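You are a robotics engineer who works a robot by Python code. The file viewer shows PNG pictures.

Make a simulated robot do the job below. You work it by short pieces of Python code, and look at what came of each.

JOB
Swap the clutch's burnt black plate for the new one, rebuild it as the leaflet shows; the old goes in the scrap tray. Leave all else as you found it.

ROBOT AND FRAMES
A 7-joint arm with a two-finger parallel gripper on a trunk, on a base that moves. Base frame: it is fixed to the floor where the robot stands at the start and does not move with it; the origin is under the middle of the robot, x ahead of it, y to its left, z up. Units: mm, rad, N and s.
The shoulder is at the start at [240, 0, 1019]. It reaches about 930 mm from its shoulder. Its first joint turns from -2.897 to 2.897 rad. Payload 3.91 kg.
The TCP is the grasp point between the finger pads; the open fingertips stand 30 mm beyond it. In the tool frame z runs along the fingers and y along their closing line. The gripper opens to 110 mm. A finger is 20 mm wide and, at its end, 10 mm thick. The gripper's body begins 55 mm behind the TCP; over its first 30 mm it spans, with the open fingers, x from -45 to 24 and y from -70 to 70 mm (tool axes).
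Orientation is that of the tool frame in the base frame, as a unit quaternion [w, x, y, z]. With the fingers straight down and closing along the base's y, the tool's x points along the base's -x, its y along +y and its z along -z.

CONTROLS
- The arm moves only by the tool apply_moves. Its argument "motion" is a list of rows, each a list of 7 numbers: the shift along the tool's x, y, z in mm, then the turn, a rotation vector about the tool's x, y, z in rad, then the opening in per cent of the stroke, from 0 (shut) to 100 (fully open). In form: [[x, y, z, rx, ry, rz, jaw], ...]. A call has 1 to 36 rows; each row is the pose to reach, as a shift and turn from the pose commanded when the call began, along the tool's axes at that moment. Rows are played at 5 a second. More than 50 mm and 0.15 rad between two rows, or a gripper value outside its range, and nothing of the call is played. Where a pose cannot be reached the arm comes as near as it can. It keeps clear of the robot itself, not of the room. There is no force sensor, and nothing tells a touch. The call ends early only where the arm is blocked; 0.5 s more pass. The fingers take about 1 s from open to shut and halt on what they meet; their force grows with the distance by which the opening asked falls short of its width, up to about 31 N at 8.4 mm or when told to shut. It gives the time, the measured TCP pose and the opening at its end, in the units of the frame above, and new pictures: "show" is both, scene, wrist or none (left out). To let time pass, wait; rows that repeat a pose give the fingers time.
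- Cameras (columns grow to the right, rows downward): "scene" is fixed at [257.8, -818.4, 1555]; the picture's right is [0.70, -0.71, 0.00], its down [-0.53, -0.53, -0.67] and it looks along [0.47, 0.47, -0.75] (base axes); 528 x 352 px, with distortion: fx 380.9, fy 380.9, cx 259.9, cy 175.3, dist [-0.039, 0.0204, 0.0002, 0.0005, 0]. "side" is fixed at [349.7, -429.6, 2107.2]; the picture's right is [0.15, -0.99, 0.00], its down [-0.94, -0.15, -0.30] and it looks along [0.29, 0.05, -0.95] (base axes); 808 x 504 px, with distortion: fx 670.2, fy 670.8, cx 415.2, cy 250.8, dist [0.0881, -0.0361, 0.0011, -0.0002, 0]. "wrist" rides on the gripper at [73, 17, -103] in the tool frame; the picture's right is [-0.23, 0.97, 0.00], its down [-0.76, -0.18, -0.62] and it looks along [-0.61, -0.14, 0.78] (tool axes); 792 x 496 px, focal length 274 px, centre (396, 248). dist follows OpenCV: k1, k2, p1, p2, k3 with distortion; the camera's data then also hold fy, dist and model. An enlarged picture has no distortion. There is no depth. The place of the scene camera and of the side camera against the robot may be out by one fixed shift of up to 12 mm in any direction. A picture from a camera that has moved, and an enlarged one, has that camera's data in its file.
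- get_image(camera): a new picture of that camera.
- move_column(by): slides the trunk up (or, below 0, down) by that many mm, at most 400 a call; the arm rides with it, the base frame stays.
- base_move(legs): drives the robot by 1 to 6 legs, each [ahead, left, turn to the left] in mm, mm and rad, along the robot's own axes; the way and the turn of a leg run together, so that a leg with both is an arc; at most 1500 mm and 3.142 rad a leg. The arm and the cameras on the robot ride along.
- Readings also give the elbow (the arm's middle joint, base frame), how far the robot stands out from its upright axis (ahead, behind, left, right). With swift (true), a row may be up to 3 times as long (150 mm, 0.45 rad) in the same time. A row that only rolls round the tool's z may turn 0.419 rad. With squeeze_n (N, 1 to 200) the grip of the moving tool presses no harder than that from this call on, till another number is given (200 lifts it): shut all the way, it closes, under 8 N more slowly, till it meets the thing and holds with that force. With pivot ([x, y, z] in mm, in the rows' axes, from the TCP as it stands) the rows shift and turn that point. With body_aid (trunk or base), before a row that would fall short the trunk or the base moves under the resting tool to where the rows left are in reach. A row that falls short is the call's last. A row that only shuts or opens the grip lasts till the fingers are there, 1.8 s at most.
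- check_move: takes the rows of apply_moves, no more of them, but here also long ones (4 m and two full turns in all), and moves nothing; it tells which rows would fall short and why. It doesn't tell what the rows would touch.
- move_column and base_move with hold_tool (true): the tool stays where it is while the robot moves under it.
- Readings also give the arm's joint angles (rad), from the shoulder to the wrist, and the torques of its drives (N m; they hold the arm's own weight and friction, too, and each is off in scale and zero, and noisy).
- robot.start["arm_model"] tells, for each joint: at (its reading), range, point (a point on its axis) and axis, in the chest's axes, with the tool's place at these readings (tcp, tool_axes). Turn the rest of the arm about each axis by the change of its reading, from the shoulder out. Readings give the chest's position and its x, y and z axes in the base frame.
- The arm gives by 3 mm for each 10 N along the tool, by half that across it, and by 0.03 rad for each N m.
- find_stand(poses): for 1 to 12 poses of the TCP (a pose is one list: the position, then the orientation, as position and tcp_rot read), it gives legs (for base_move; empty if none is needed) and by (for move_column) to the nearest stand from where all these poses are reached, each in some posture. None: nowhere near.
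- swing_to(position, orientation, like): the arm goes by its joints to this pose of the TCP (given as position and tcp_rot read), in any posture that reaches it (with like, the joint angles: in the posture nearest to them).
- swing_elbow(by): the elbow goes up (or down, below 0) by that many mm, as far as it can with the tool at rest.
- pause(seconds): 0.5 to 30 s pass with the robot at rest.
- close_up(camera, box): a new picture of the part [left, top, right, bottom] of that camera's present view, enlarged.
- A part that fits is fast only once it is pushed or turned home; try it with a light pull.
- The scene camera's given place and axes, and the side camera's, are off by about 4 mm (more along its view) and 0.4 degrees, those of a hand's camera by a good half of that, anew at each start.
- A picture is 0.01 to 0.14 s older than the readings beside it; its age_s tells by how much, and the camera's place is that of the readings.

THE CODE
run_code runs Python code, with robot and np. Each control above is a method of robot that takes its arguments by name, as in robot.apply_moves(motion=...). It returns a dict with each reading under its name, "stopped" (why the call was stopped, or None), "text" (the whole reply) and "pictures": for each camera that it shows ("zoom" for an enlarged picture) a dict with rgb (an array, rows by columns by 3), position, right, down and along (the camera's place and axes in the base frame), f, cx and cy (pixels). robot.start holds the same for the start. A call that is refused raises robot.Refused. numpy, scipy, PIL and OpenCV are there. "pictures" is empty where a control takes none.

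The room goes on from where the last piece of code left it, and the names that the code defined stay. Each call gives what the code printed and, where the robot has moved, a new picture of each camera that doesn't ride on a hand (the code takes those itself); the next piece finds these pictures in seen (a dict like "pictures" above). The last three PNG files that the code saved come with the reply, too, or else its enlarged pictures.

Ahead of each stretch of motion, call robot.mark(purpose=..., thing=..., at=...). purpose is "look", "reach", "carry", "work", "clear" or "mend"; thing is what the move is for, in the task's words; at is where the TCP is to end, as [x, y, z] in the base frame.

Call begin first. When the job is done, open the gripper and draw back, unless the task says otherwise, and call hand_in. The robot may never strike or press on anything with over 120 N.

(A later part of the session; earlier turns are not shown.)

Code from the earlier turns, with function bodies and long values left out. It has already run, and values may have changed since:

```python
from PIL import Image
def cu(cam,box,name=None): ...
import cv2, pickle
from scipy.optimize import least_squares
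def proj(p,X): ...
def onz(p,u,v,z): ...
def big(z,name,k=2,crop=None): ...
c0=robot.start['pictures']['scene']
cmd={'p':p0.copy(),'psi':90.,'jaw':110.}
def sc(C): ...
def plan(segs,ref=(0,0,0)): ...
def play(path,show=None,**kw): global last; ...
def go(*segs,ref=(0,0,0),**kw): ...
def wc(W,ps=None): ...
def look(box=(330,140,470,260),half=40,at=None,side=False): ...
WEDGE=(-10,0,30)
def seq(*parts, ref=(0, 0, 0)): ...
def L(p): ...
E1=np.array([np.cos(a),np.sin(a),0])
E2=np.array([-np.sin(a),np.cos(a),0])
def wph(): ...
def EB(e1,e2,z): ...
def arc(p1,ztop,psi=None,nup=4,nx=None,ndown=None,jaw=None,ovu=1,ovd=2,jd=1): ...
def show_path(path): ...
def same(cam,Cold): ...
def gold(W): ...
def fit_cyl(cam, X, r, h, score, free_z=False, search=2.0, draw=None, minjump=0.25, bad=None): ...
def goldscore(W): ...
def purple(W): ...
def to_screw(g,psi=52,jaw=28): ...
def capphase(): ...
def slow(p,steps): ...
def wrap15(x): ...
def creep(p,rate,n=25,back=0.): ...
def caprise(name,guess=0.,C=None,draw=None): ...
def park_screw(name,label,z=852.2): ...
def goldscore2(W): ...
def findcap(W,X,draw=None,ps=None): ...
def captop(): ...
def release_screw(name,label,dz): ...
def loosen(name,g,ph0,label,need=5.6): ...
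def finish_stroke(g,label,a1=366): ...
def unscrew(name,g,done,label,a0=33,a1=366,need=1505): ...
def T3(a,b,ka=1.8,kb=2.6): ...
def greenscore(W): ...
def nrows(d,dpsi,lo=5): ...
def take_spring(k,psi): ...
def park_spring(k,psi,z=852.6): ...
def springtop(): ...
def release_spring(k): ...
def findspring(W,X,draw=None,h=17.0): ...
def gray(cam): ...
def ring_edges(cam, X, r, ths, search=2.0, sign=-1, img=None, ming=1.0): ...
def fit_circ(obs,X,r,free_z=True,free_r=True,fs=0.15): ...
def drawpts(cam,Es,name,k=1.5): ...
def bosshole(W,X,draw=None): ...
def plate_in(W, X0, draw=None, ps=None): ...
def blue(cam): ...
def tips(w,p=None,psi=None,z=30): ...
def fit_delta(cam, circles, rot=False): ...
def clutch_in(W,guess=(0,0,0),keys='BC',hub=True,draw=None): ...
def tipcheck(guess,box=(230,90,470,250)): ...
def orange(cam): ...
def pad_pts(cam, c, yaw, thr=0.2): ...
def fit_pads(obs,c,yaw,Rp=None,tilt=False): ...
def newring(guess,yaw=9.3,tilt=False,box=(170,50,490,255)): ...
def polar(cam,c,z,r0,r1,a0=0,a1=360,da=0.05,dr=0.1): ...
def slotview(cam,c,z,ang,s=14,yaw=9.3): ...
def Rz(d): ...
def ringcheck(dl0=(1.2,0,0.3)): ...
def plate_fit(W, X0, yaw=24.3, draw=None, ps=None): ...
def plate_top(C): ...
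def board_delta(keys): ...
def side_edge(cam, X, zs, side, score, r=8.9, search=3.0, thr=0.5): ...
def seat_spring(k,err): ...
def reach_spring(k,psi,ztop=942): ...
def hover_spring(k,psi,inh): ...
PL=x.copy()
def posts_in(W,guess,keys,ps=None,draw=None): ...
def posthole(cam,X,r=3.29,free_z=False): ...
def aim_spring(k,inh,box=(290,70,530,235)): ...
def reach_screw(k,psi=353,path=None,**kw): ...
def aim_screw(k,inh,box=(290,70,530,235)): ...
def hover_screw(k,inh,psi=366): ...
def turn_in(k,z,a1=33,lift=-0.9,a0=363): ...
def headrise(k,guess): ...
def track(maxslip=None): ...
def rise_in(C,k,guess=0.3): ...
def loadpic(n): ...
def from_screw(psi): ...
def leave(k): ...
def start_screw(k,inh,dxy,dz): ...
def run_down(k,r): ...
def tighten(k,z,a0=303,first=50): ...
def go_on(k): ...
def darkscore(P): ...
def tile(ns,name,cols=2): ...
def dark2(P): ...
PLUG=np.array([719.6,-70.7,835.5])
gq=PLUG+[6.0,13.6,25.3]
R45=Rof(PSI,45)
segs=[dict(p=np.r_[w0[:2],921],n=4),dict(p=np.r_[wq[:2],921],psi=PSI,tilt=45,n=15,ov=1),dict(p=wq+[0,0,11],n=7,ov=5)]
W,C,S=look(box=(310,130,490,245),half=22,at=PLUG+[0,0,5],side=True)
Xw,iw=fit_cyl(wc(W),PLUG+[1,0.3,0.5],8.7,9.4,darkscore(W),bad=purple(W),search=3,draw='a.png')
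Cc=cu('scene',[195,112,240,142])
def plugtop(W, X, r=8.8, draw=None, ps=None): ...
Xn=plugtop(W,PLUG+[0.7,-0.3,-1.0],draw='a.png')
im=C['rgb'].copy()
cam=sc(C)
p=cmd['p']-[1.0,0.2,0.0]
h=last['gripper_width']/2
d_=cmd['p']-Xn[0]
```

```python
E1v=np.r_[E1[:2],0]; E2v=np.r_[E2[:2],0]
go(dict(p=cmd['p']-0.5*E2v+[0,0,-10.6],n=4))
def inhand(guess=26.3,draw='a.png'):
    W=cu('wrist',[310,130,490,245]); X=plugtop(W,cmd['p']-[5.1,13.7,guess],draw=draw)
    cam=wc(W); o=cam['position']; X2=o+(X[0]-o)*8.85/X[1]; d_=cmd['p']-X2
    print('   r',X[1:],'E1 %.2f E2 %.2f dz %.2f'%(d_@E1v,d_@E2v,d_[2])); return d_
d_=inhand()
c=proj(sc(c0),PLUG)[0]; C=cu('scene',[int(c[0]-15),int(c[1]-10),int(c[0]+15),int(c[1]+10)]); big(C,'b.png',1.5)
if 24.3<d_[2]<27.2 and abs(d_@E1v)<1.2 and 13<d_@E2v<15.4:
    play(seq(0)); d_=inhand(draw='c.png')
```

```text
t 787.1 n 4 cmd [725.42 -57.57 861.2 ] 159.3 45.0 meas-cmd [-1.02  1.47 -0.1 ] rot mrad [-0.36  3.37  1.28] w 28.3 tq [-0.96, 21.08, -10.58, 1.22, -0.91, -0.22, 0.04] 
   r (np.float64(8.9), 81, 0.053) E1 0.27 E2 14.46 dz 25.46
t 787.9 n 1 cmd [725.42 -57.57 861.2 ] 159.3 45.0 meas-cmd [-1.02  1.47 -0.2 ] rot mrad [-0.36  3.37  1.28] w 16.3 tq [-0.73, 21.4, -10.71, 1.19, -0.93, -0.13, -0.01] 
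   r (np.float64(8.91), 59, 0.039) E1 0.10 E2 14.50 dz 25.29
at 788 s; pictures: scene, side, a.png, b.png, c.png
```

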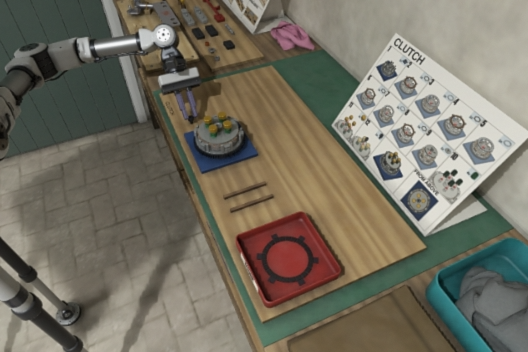

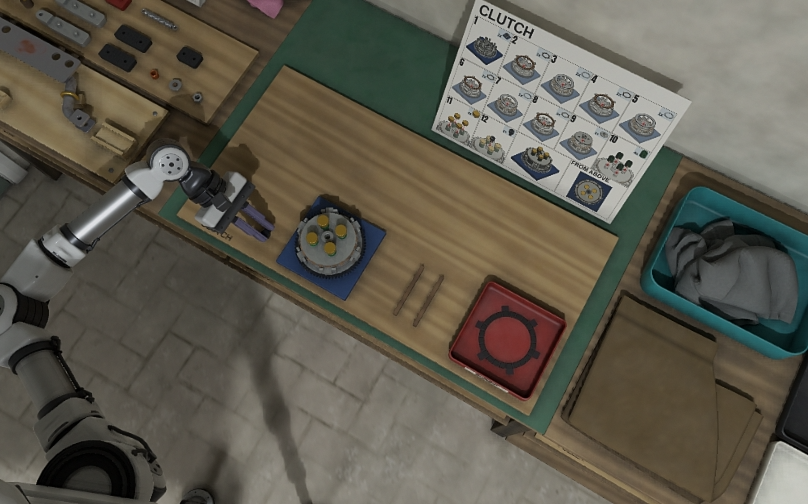

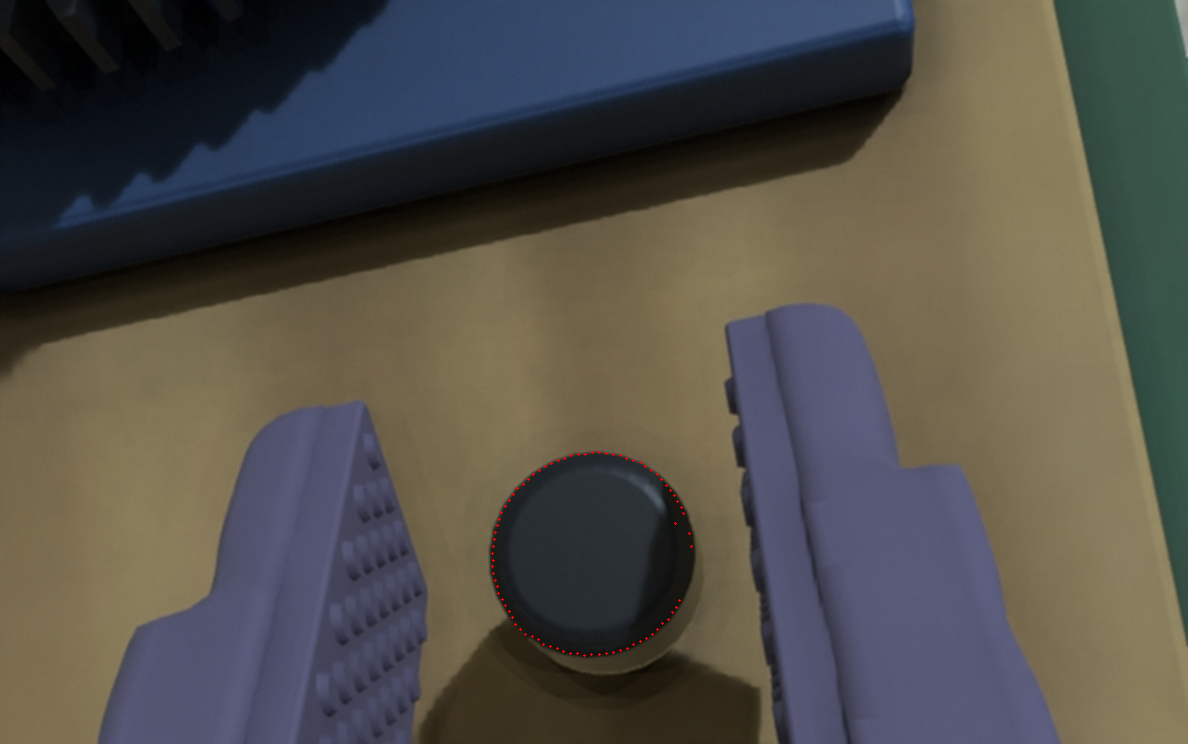

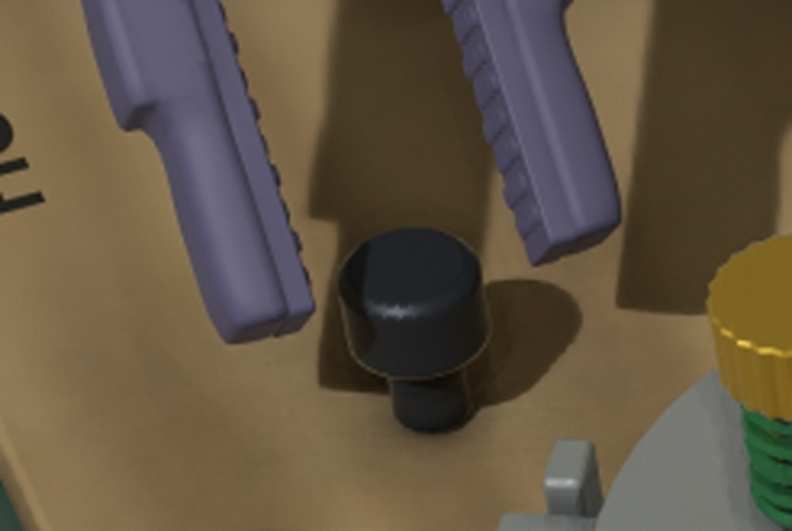

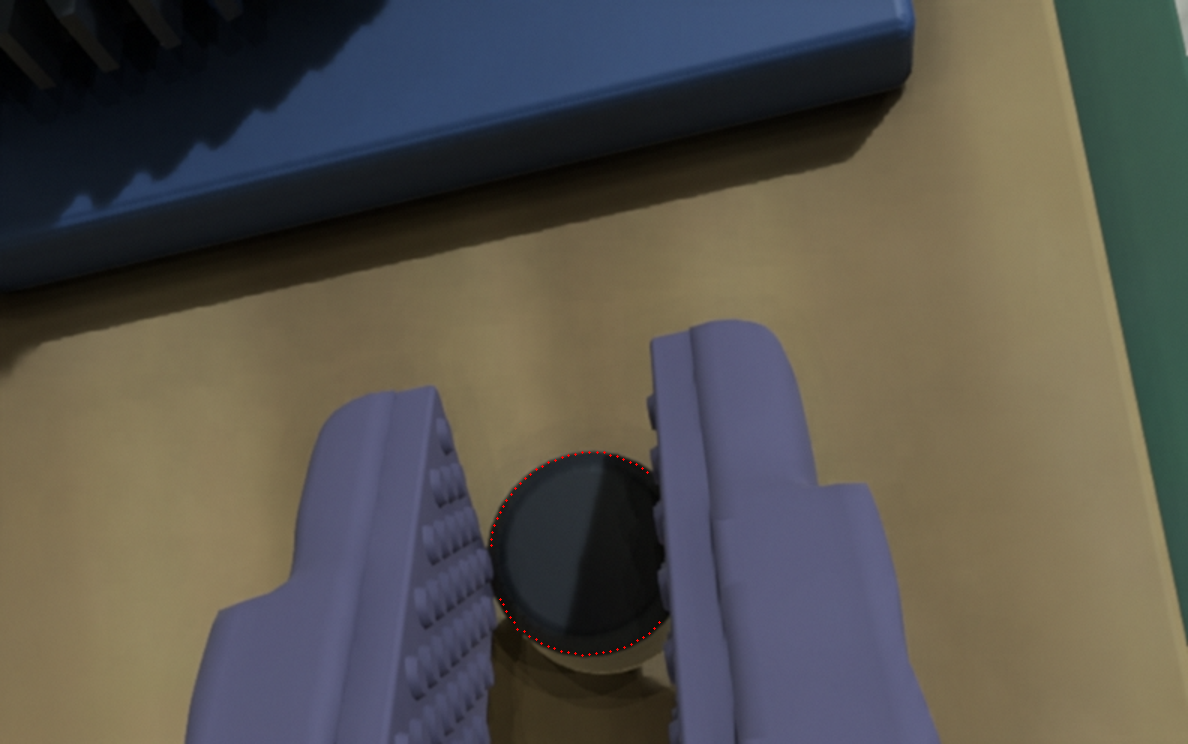

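```python
tq=np.array([722.4,-189.9,923.3])
robot.mark(purpose='carry',thing='centre plug',at=L(tq))
play(plan([dict(p=np.r_[cmd['p'][:2],962],n=7),dict(p=np.r_[tq[:2],962],n=8,ov=3),dict(p=np.r_[tq[:2],939.0],n=5,ov=1)]))
d_=inhand(draw=None)
W,C,S=look(box=(300,110,500,240),half=16,at=np.array([716.2,-202.9,900]),side=True)
```

```text
t 791.4 n 16 cmd [ 722.4 -189.9  939. ] 159.3 45.0 meas-cmd [ 0.4 -0.7  0.3] rot mrad [-0.36  3.37  1.28] w 16.3 tq [-1.32, 21.36, -11.06, 0.18, -0.8, -0.49, 0.0] 
   r (np.float64(8.62), 1, 0.0) E1 4.75 E2 17.97 dz 30.30
at 791 s; pictures: scene, side, a.png, b.png, c.png
```

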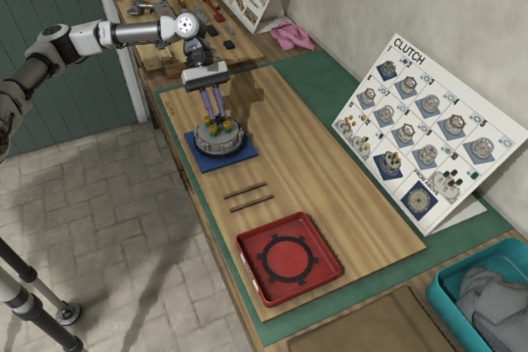

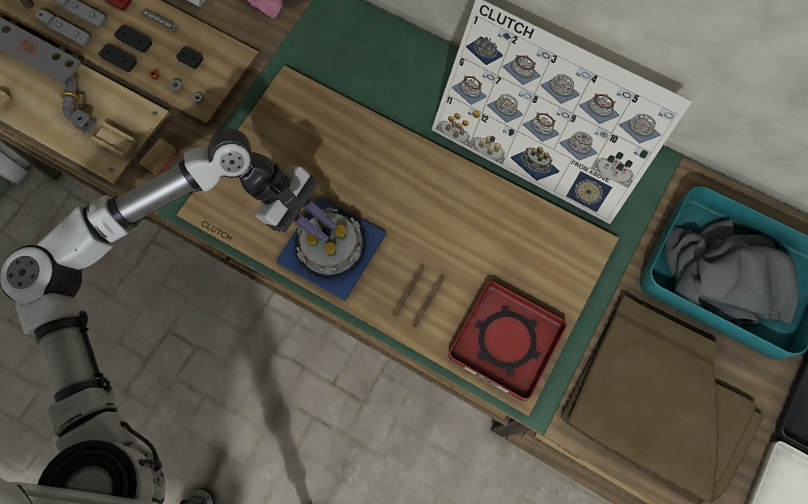

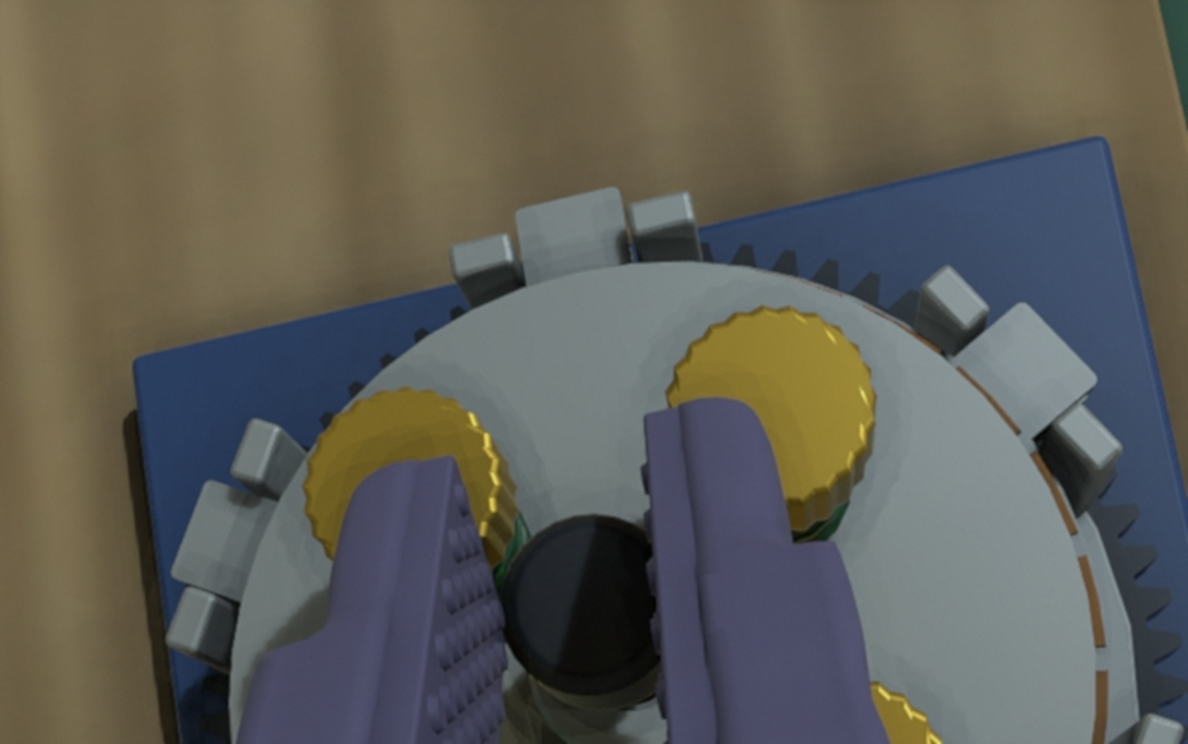

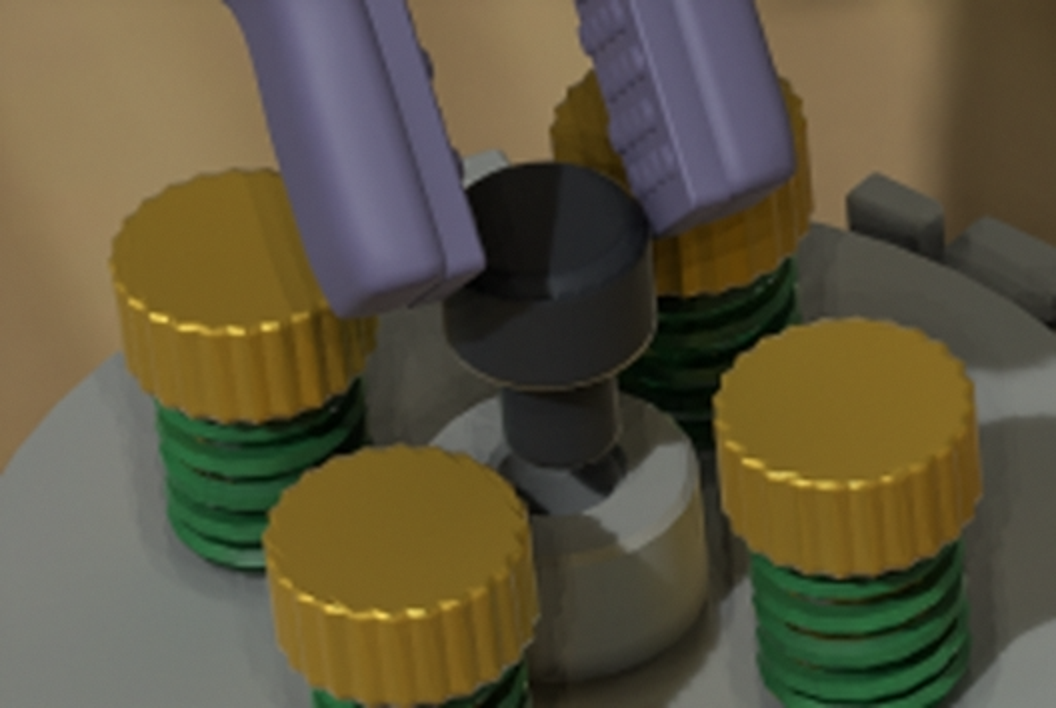

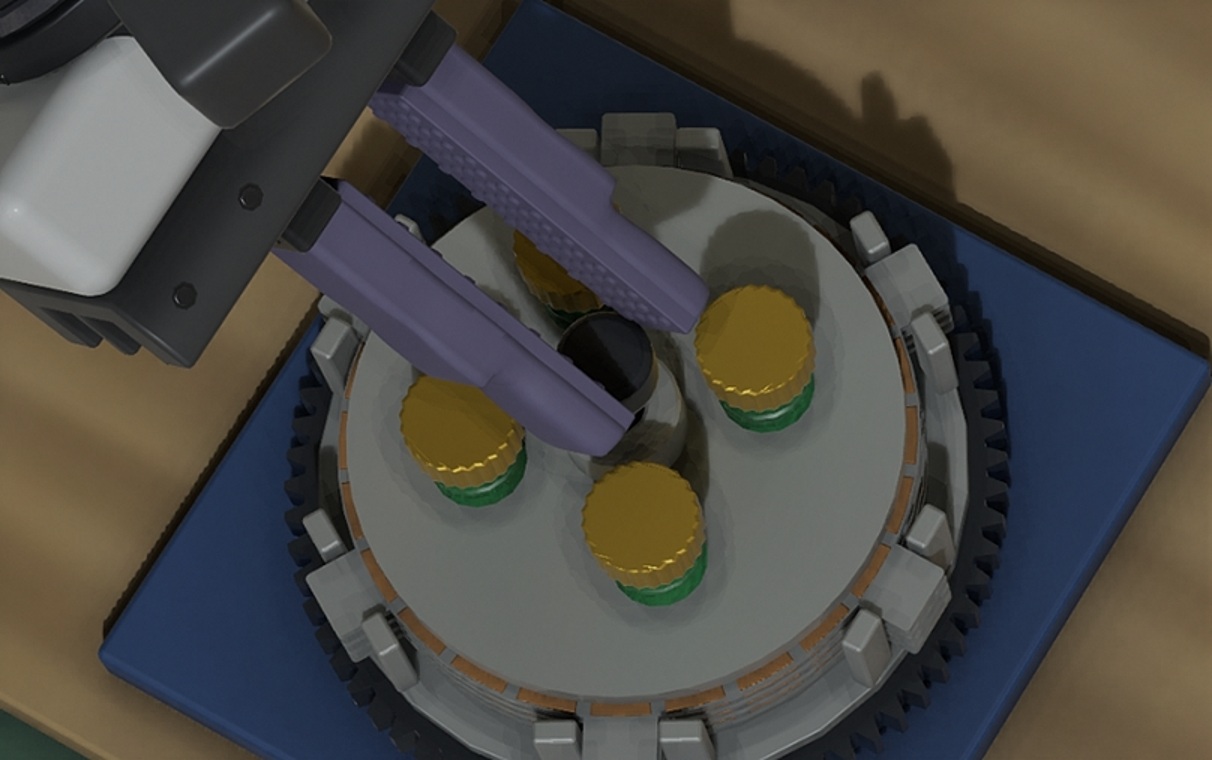

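```python
W=cu('wrist',[290,120,530,280]); cam=wc(W)
d=np.array([1.0,0.2,0.5])
for it in range(3):
    E,_=ring_edges(cam,PL[:3]+d,PL[3],np.arange(0,360,2.),search=1.5 if it==0 else 0.5,ming=8)
    pm=purple(W); E=np.array([e for e in E if 0<=int(e[1])<pm.shape[0] and 0<=int(e[0])<pm.shape[1] and pm[int(e[1]),int(e[0])]<0.5])
    d,a,m=fit_delta(cam,[(E,PL[:3],PL[3])],rot=False)
print('rim',d,m,len(E))
X=cmd['p']-14.5*E2v-0.1*E1v-[0,0,25.5]
for it in range(3):
    E2_,_=ring_edges(cam,X,8.85,np.arange(0,360,4.),search=1.0 if it==0 else 0.5,sign=1)
    y,m,n=fit_circ([(cam,E2_)],X,8.85,free_z=False); X=y[:3]
print('plug',y,m,n,'minus boss',X-(PL[:3]+d), 'E1 %.2f E2 %.2f'%((cmd['p']-X)@E1v,(cmd['p']-X)@E2v))
drawpts(cam,[E,E2_],'a.png')
# model over the scene picture
top=X-d; top[2]=913.3
im=cv2.resize(C['rgb'],None,fx=3,fy=3,interpolation=cv2.INTER_CUBIC); cs=sc(C); th=np.radians(np.arange(0,361,6)); u=np.stack([np.cos(th),np.sin(th),0*th],1)
for c_,r_,col in [(top-[0,0,1.2],8.85,(255,0,0)),(top-[0,0,9.4],8.85,(255,0,0)),(top-[0,0,20.4],4.8,(255,0,0)),(np.r_[PL[:2],888.9],5.25,(0,255,255)),(np.r_[PL[:2],888.9],11.5,(0,255,255))]:
    for q in proj(cs,c_+r_*u): cv2.circle(im,(int(q[0]*3+1),int(q[1]*3+1)),1,col,-1)
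Image.fromarray(im).save('b.png')
```

```text
rim [0.83 0.6  0.32] 0.055262895202130125 106
plug [ 717.25 -203.43  913.5     8.97] 0.05 72 minus boss [ 0.23 -1.15 38.22] E1 0.03 E2 14.48
at 791 s; pictures: a.png, b.png
```

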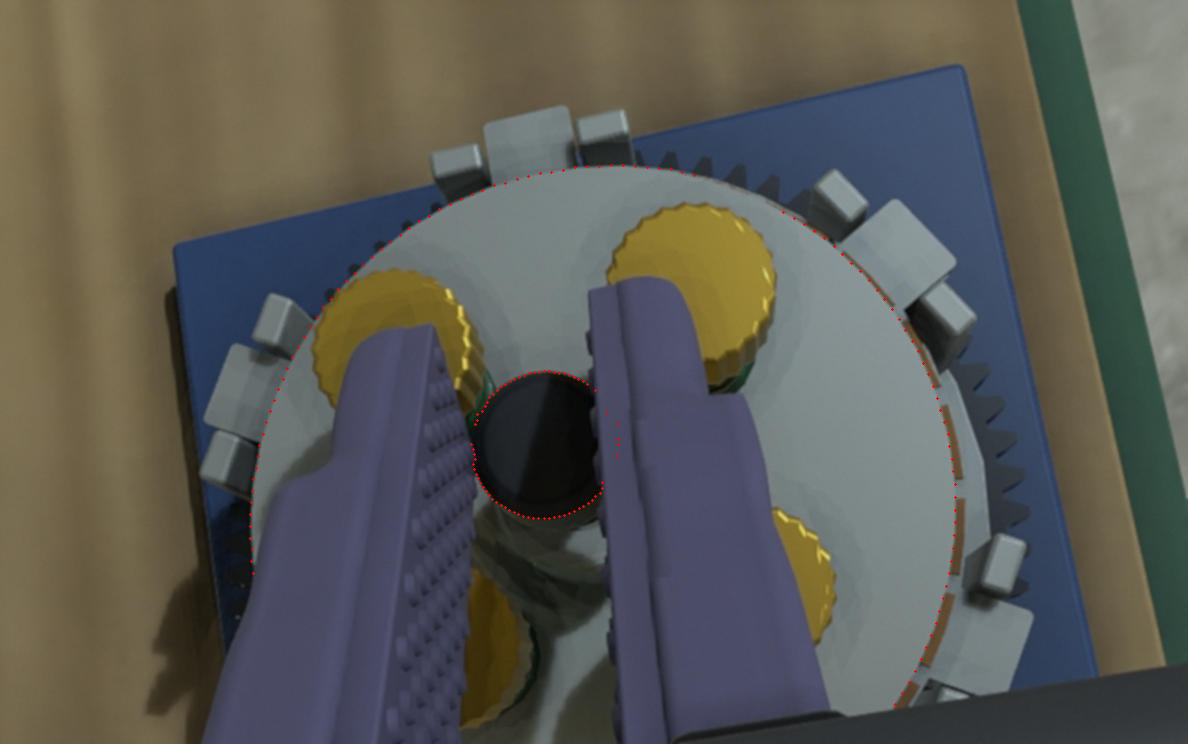

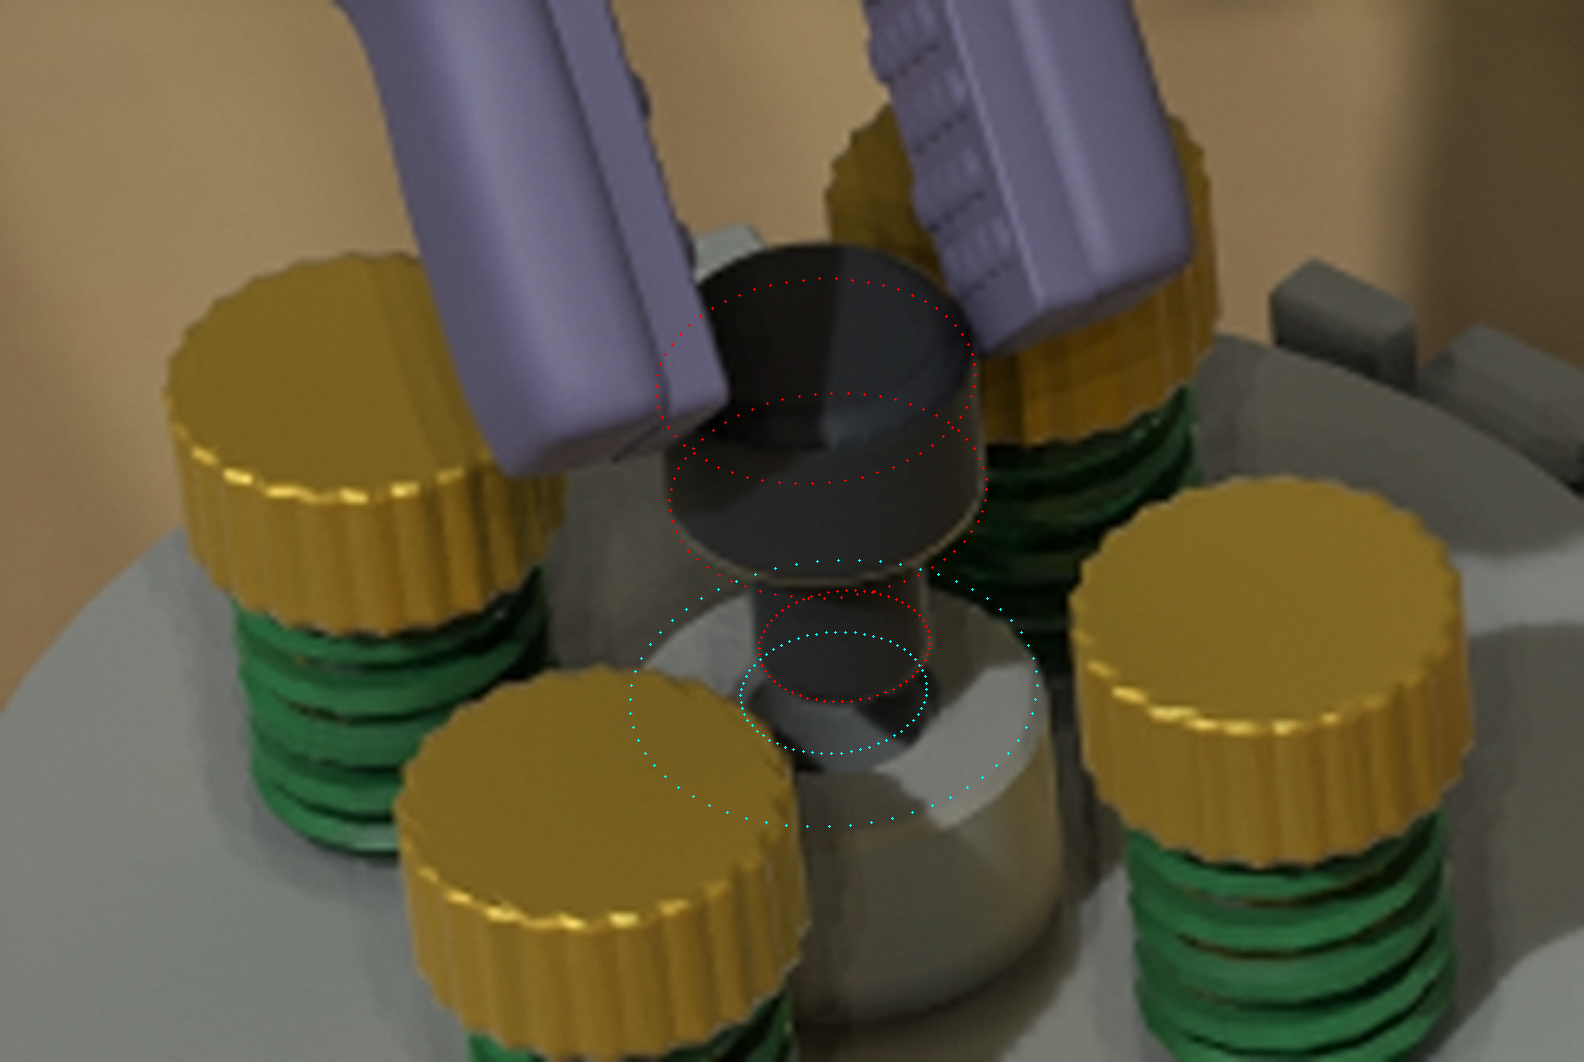

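```python
p=cmd['p']+[-0.15,0.65,-1.0]
go(dict(p=p,n=2),dict(p=np.r_[p[:2],925.5],n=7,ov=1))
W,C,S=look(box=(310,130,490,245),half=16,at=np.array([716.2,-202.9,900]),side=True)
```

```text
t 793.5 n 8 cmd [ 722.25 -189.25  925.5 ] 159.3 45.0 meas-cmd [-0.25  0.35  0.  ] rot mrad [-0.36  3.37  1.28] w 16.3 tq [-0.66, 21.65, -11.04, -0.25, -0.85, -0.26, -0.04]
at 793 s; pictures: scene, side, a.png, b.png, c.png
```

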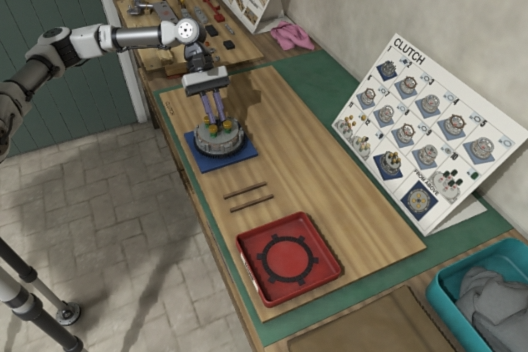

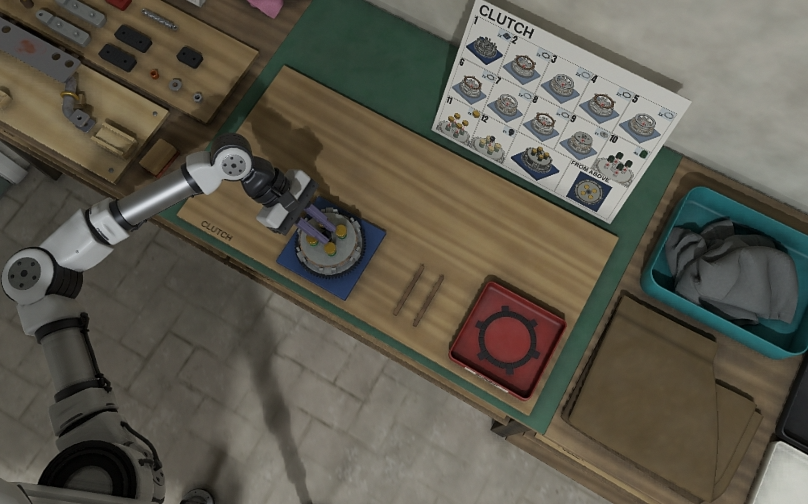

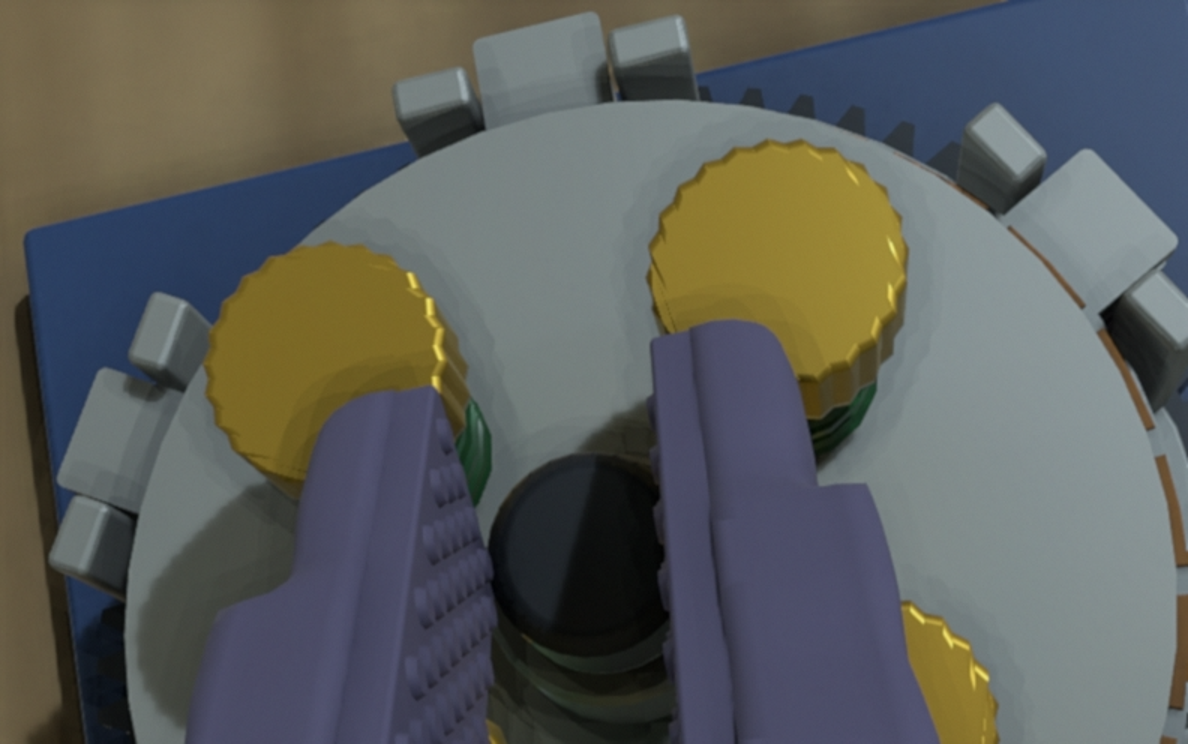

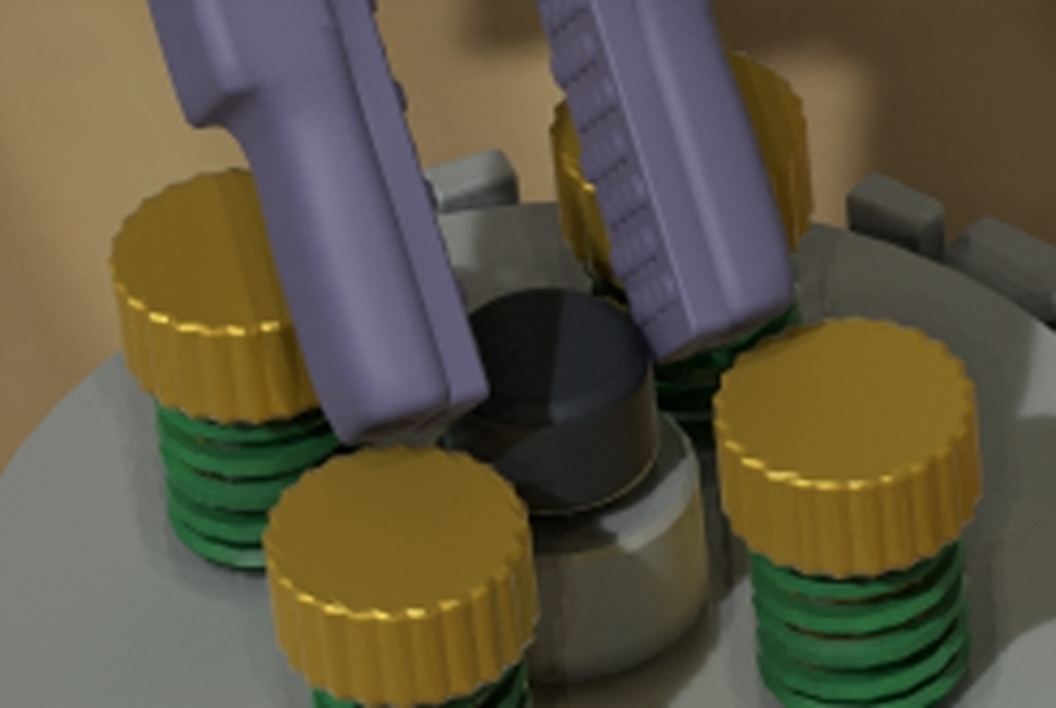

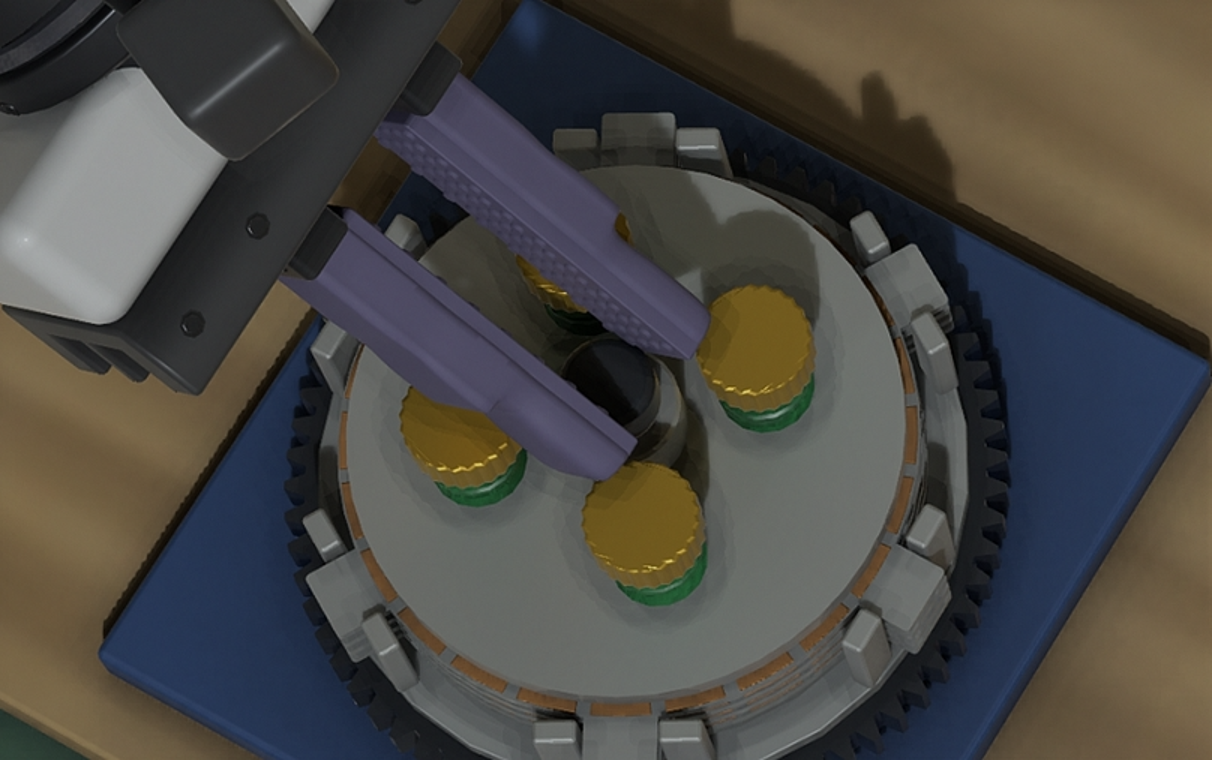

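```python
robot.mark(purpose='work',thing='centre plug',at=L(np.r_[cmd['p'][:2],922.5]))
go(dict(p=np.r_[cmd['p'][:2],920.3],n=4))
W,C=look(box=(310,130,490,245),half=16,at=np.array([716.2,-202.9,900]))
def remap_to(P,Q):
    # picture P (same fixed camera) resampled into the view of Q
    h,w=Q['rgb'].shape[:2]; uu,vv=np.meshgrid(np.arange(w),np.arange(h))
    D=((uu-Q['cx'])/Q['f'])[...,None]*np.array(Q['right'])+((vv-Q['cy'])/Q['f'])[...,None]*np.array(Q['down'])+np.array(Q['along'])
    z=D@np.array(P['along']); mx=(D@np.array(P['right']))/z*P['f']+P['cx']; my=(D@np.array(P['down']))/z*P['f']+P['cy']
    return cv2.remap(P['rgb'],mx.astype(np.float32),my.astype(np.float32),cv2.INTER_CUBIC)
old=remap_to(loadpic(70),C)
Image.fromarray(np.hstack([old[60:330,160:400],C['rgb'][60:330,160:400]])).resize((1440,810),Image.LANCZOS).save('c.png')
```

```text
t 794.5 n 4 cmd [ 722.25 -189.25  920.3 ] 159.3 45.0 meas-cmd [0.15 0.65 3.6 ] rot mrad [-7.07 -1.27  2.28] w 16.3 tq [-1.42, 19.1, -7.42, 0.4, 0.11, 0.38, -0.02]
at 795 s; pictures: scene, side, a.png, b.png, c.png
```

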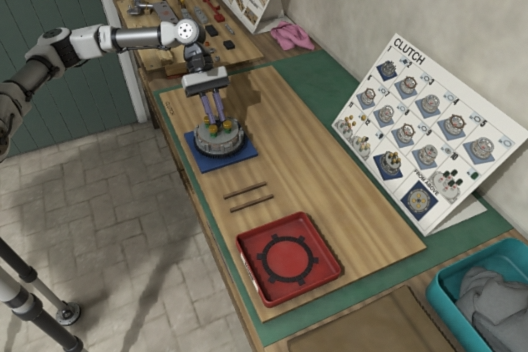

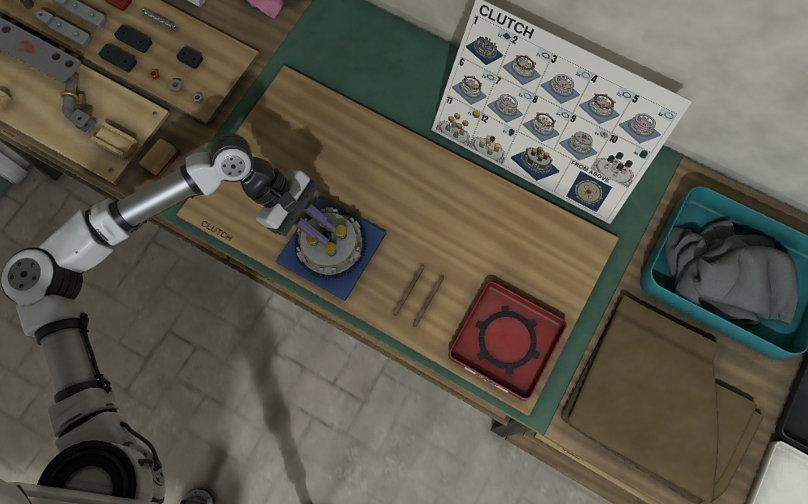

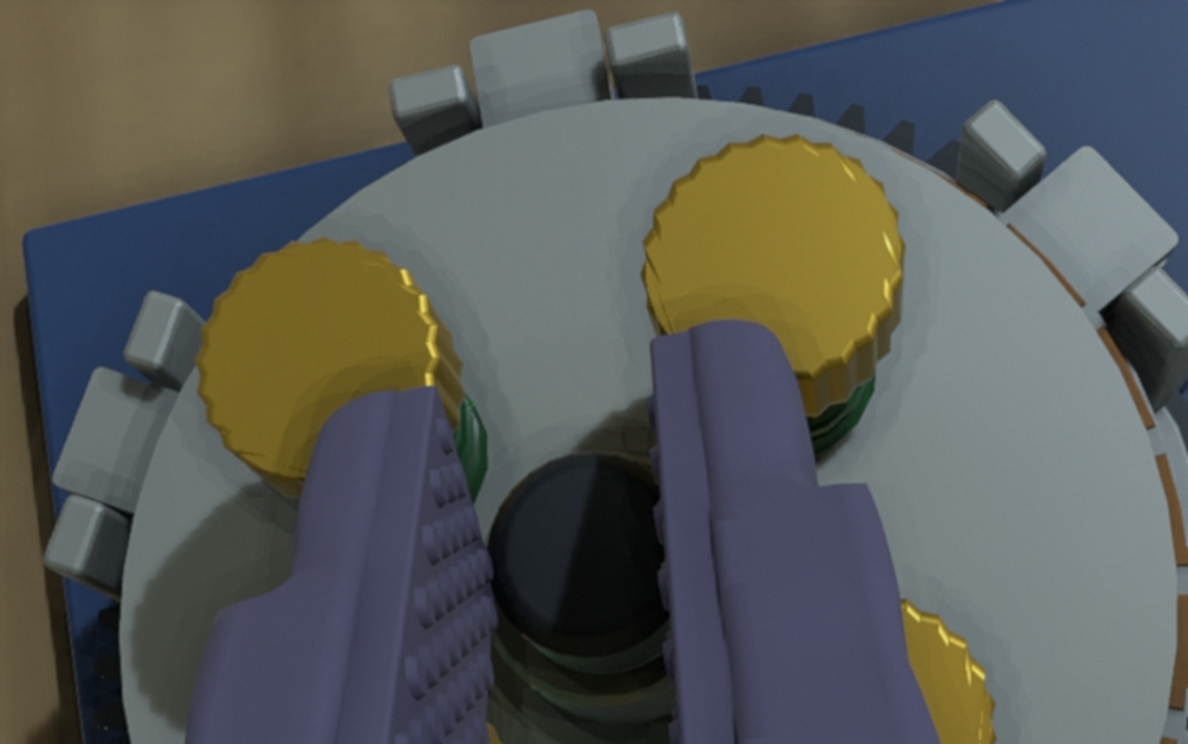

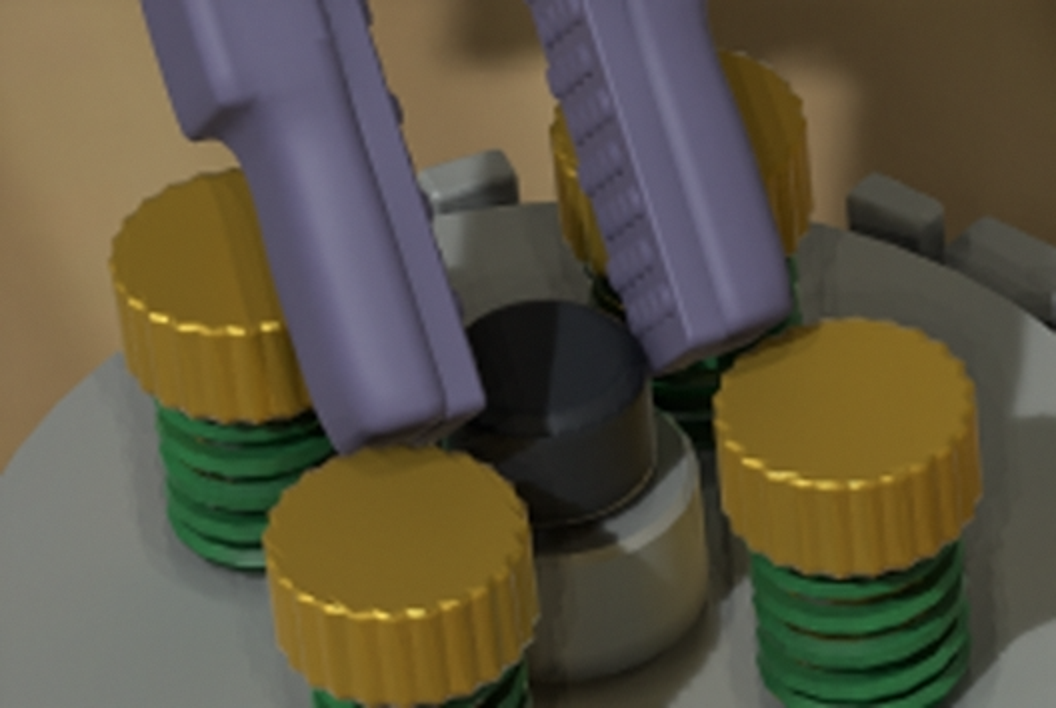

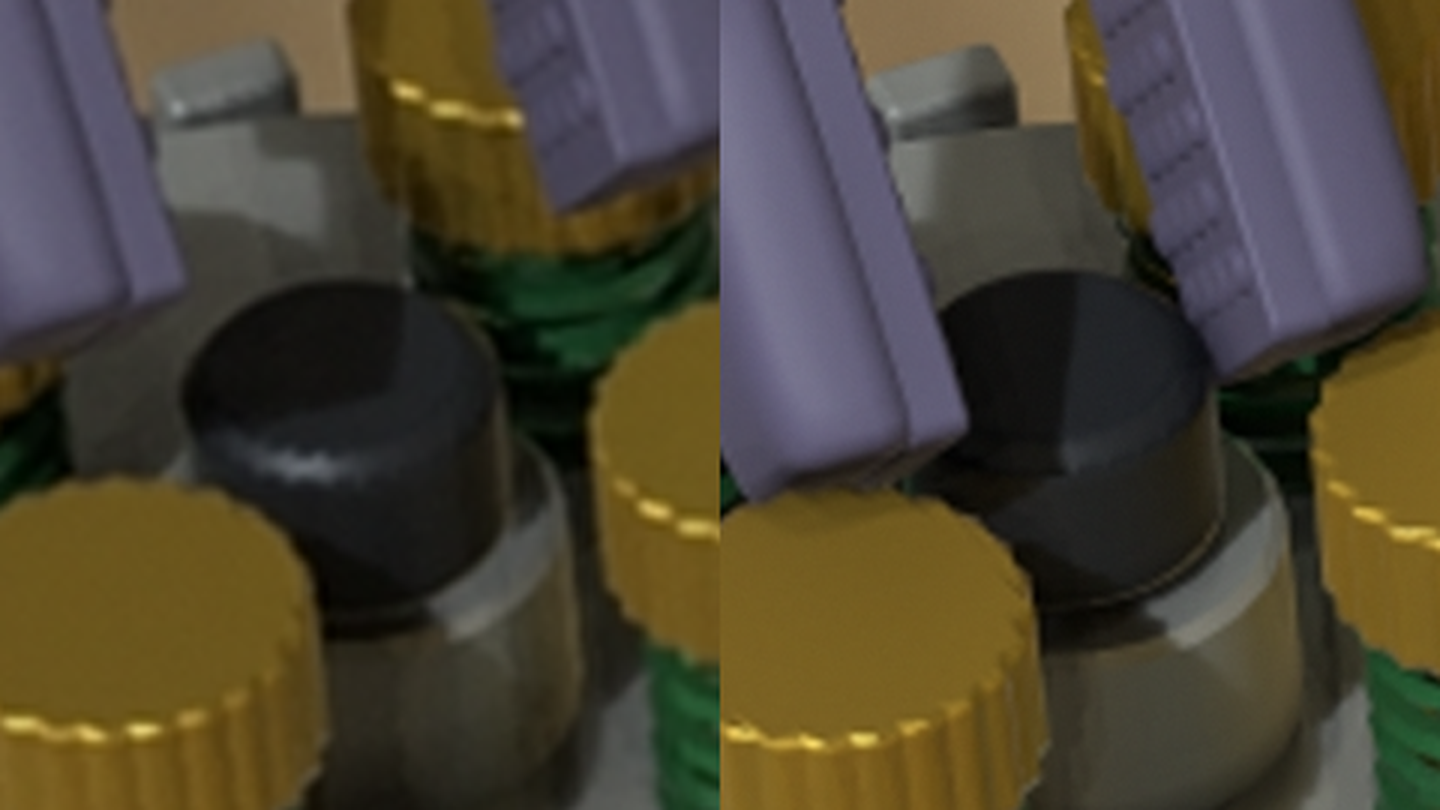

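```python
robot.mark(purpose='clear',thing='centre plug',at=L(np.r_[cmd['p'][:2],924.2]))
play(seq([dict(p=np.r_[cmd['p'][:2],924.2],n=2)],23))
W,C=look(box=(310,130,490,245),half=16,at=np.array([716.2,-202.9,900]))
Image.fromarray(np.hstack([old[60:330,160:400],C['rgb'][60:330,160:400]])).resize((1440,810),Image.LANCZOS).save('c.png')
```

```text
t 795.6 n 3 cmd [ 722.25 -189.25  924.2 ] 159.3 45.0 meas-cmd [0.95 1.55 1.3 ] rot mrad [-3.76  2.34 -2.62] w 23.3 tq [-0.4, 21.81, -10.55, 0.38, -0.75, -0.47, -0.05]
at 796 s; pictures: scene, side, a.png, b.png, c.png
```

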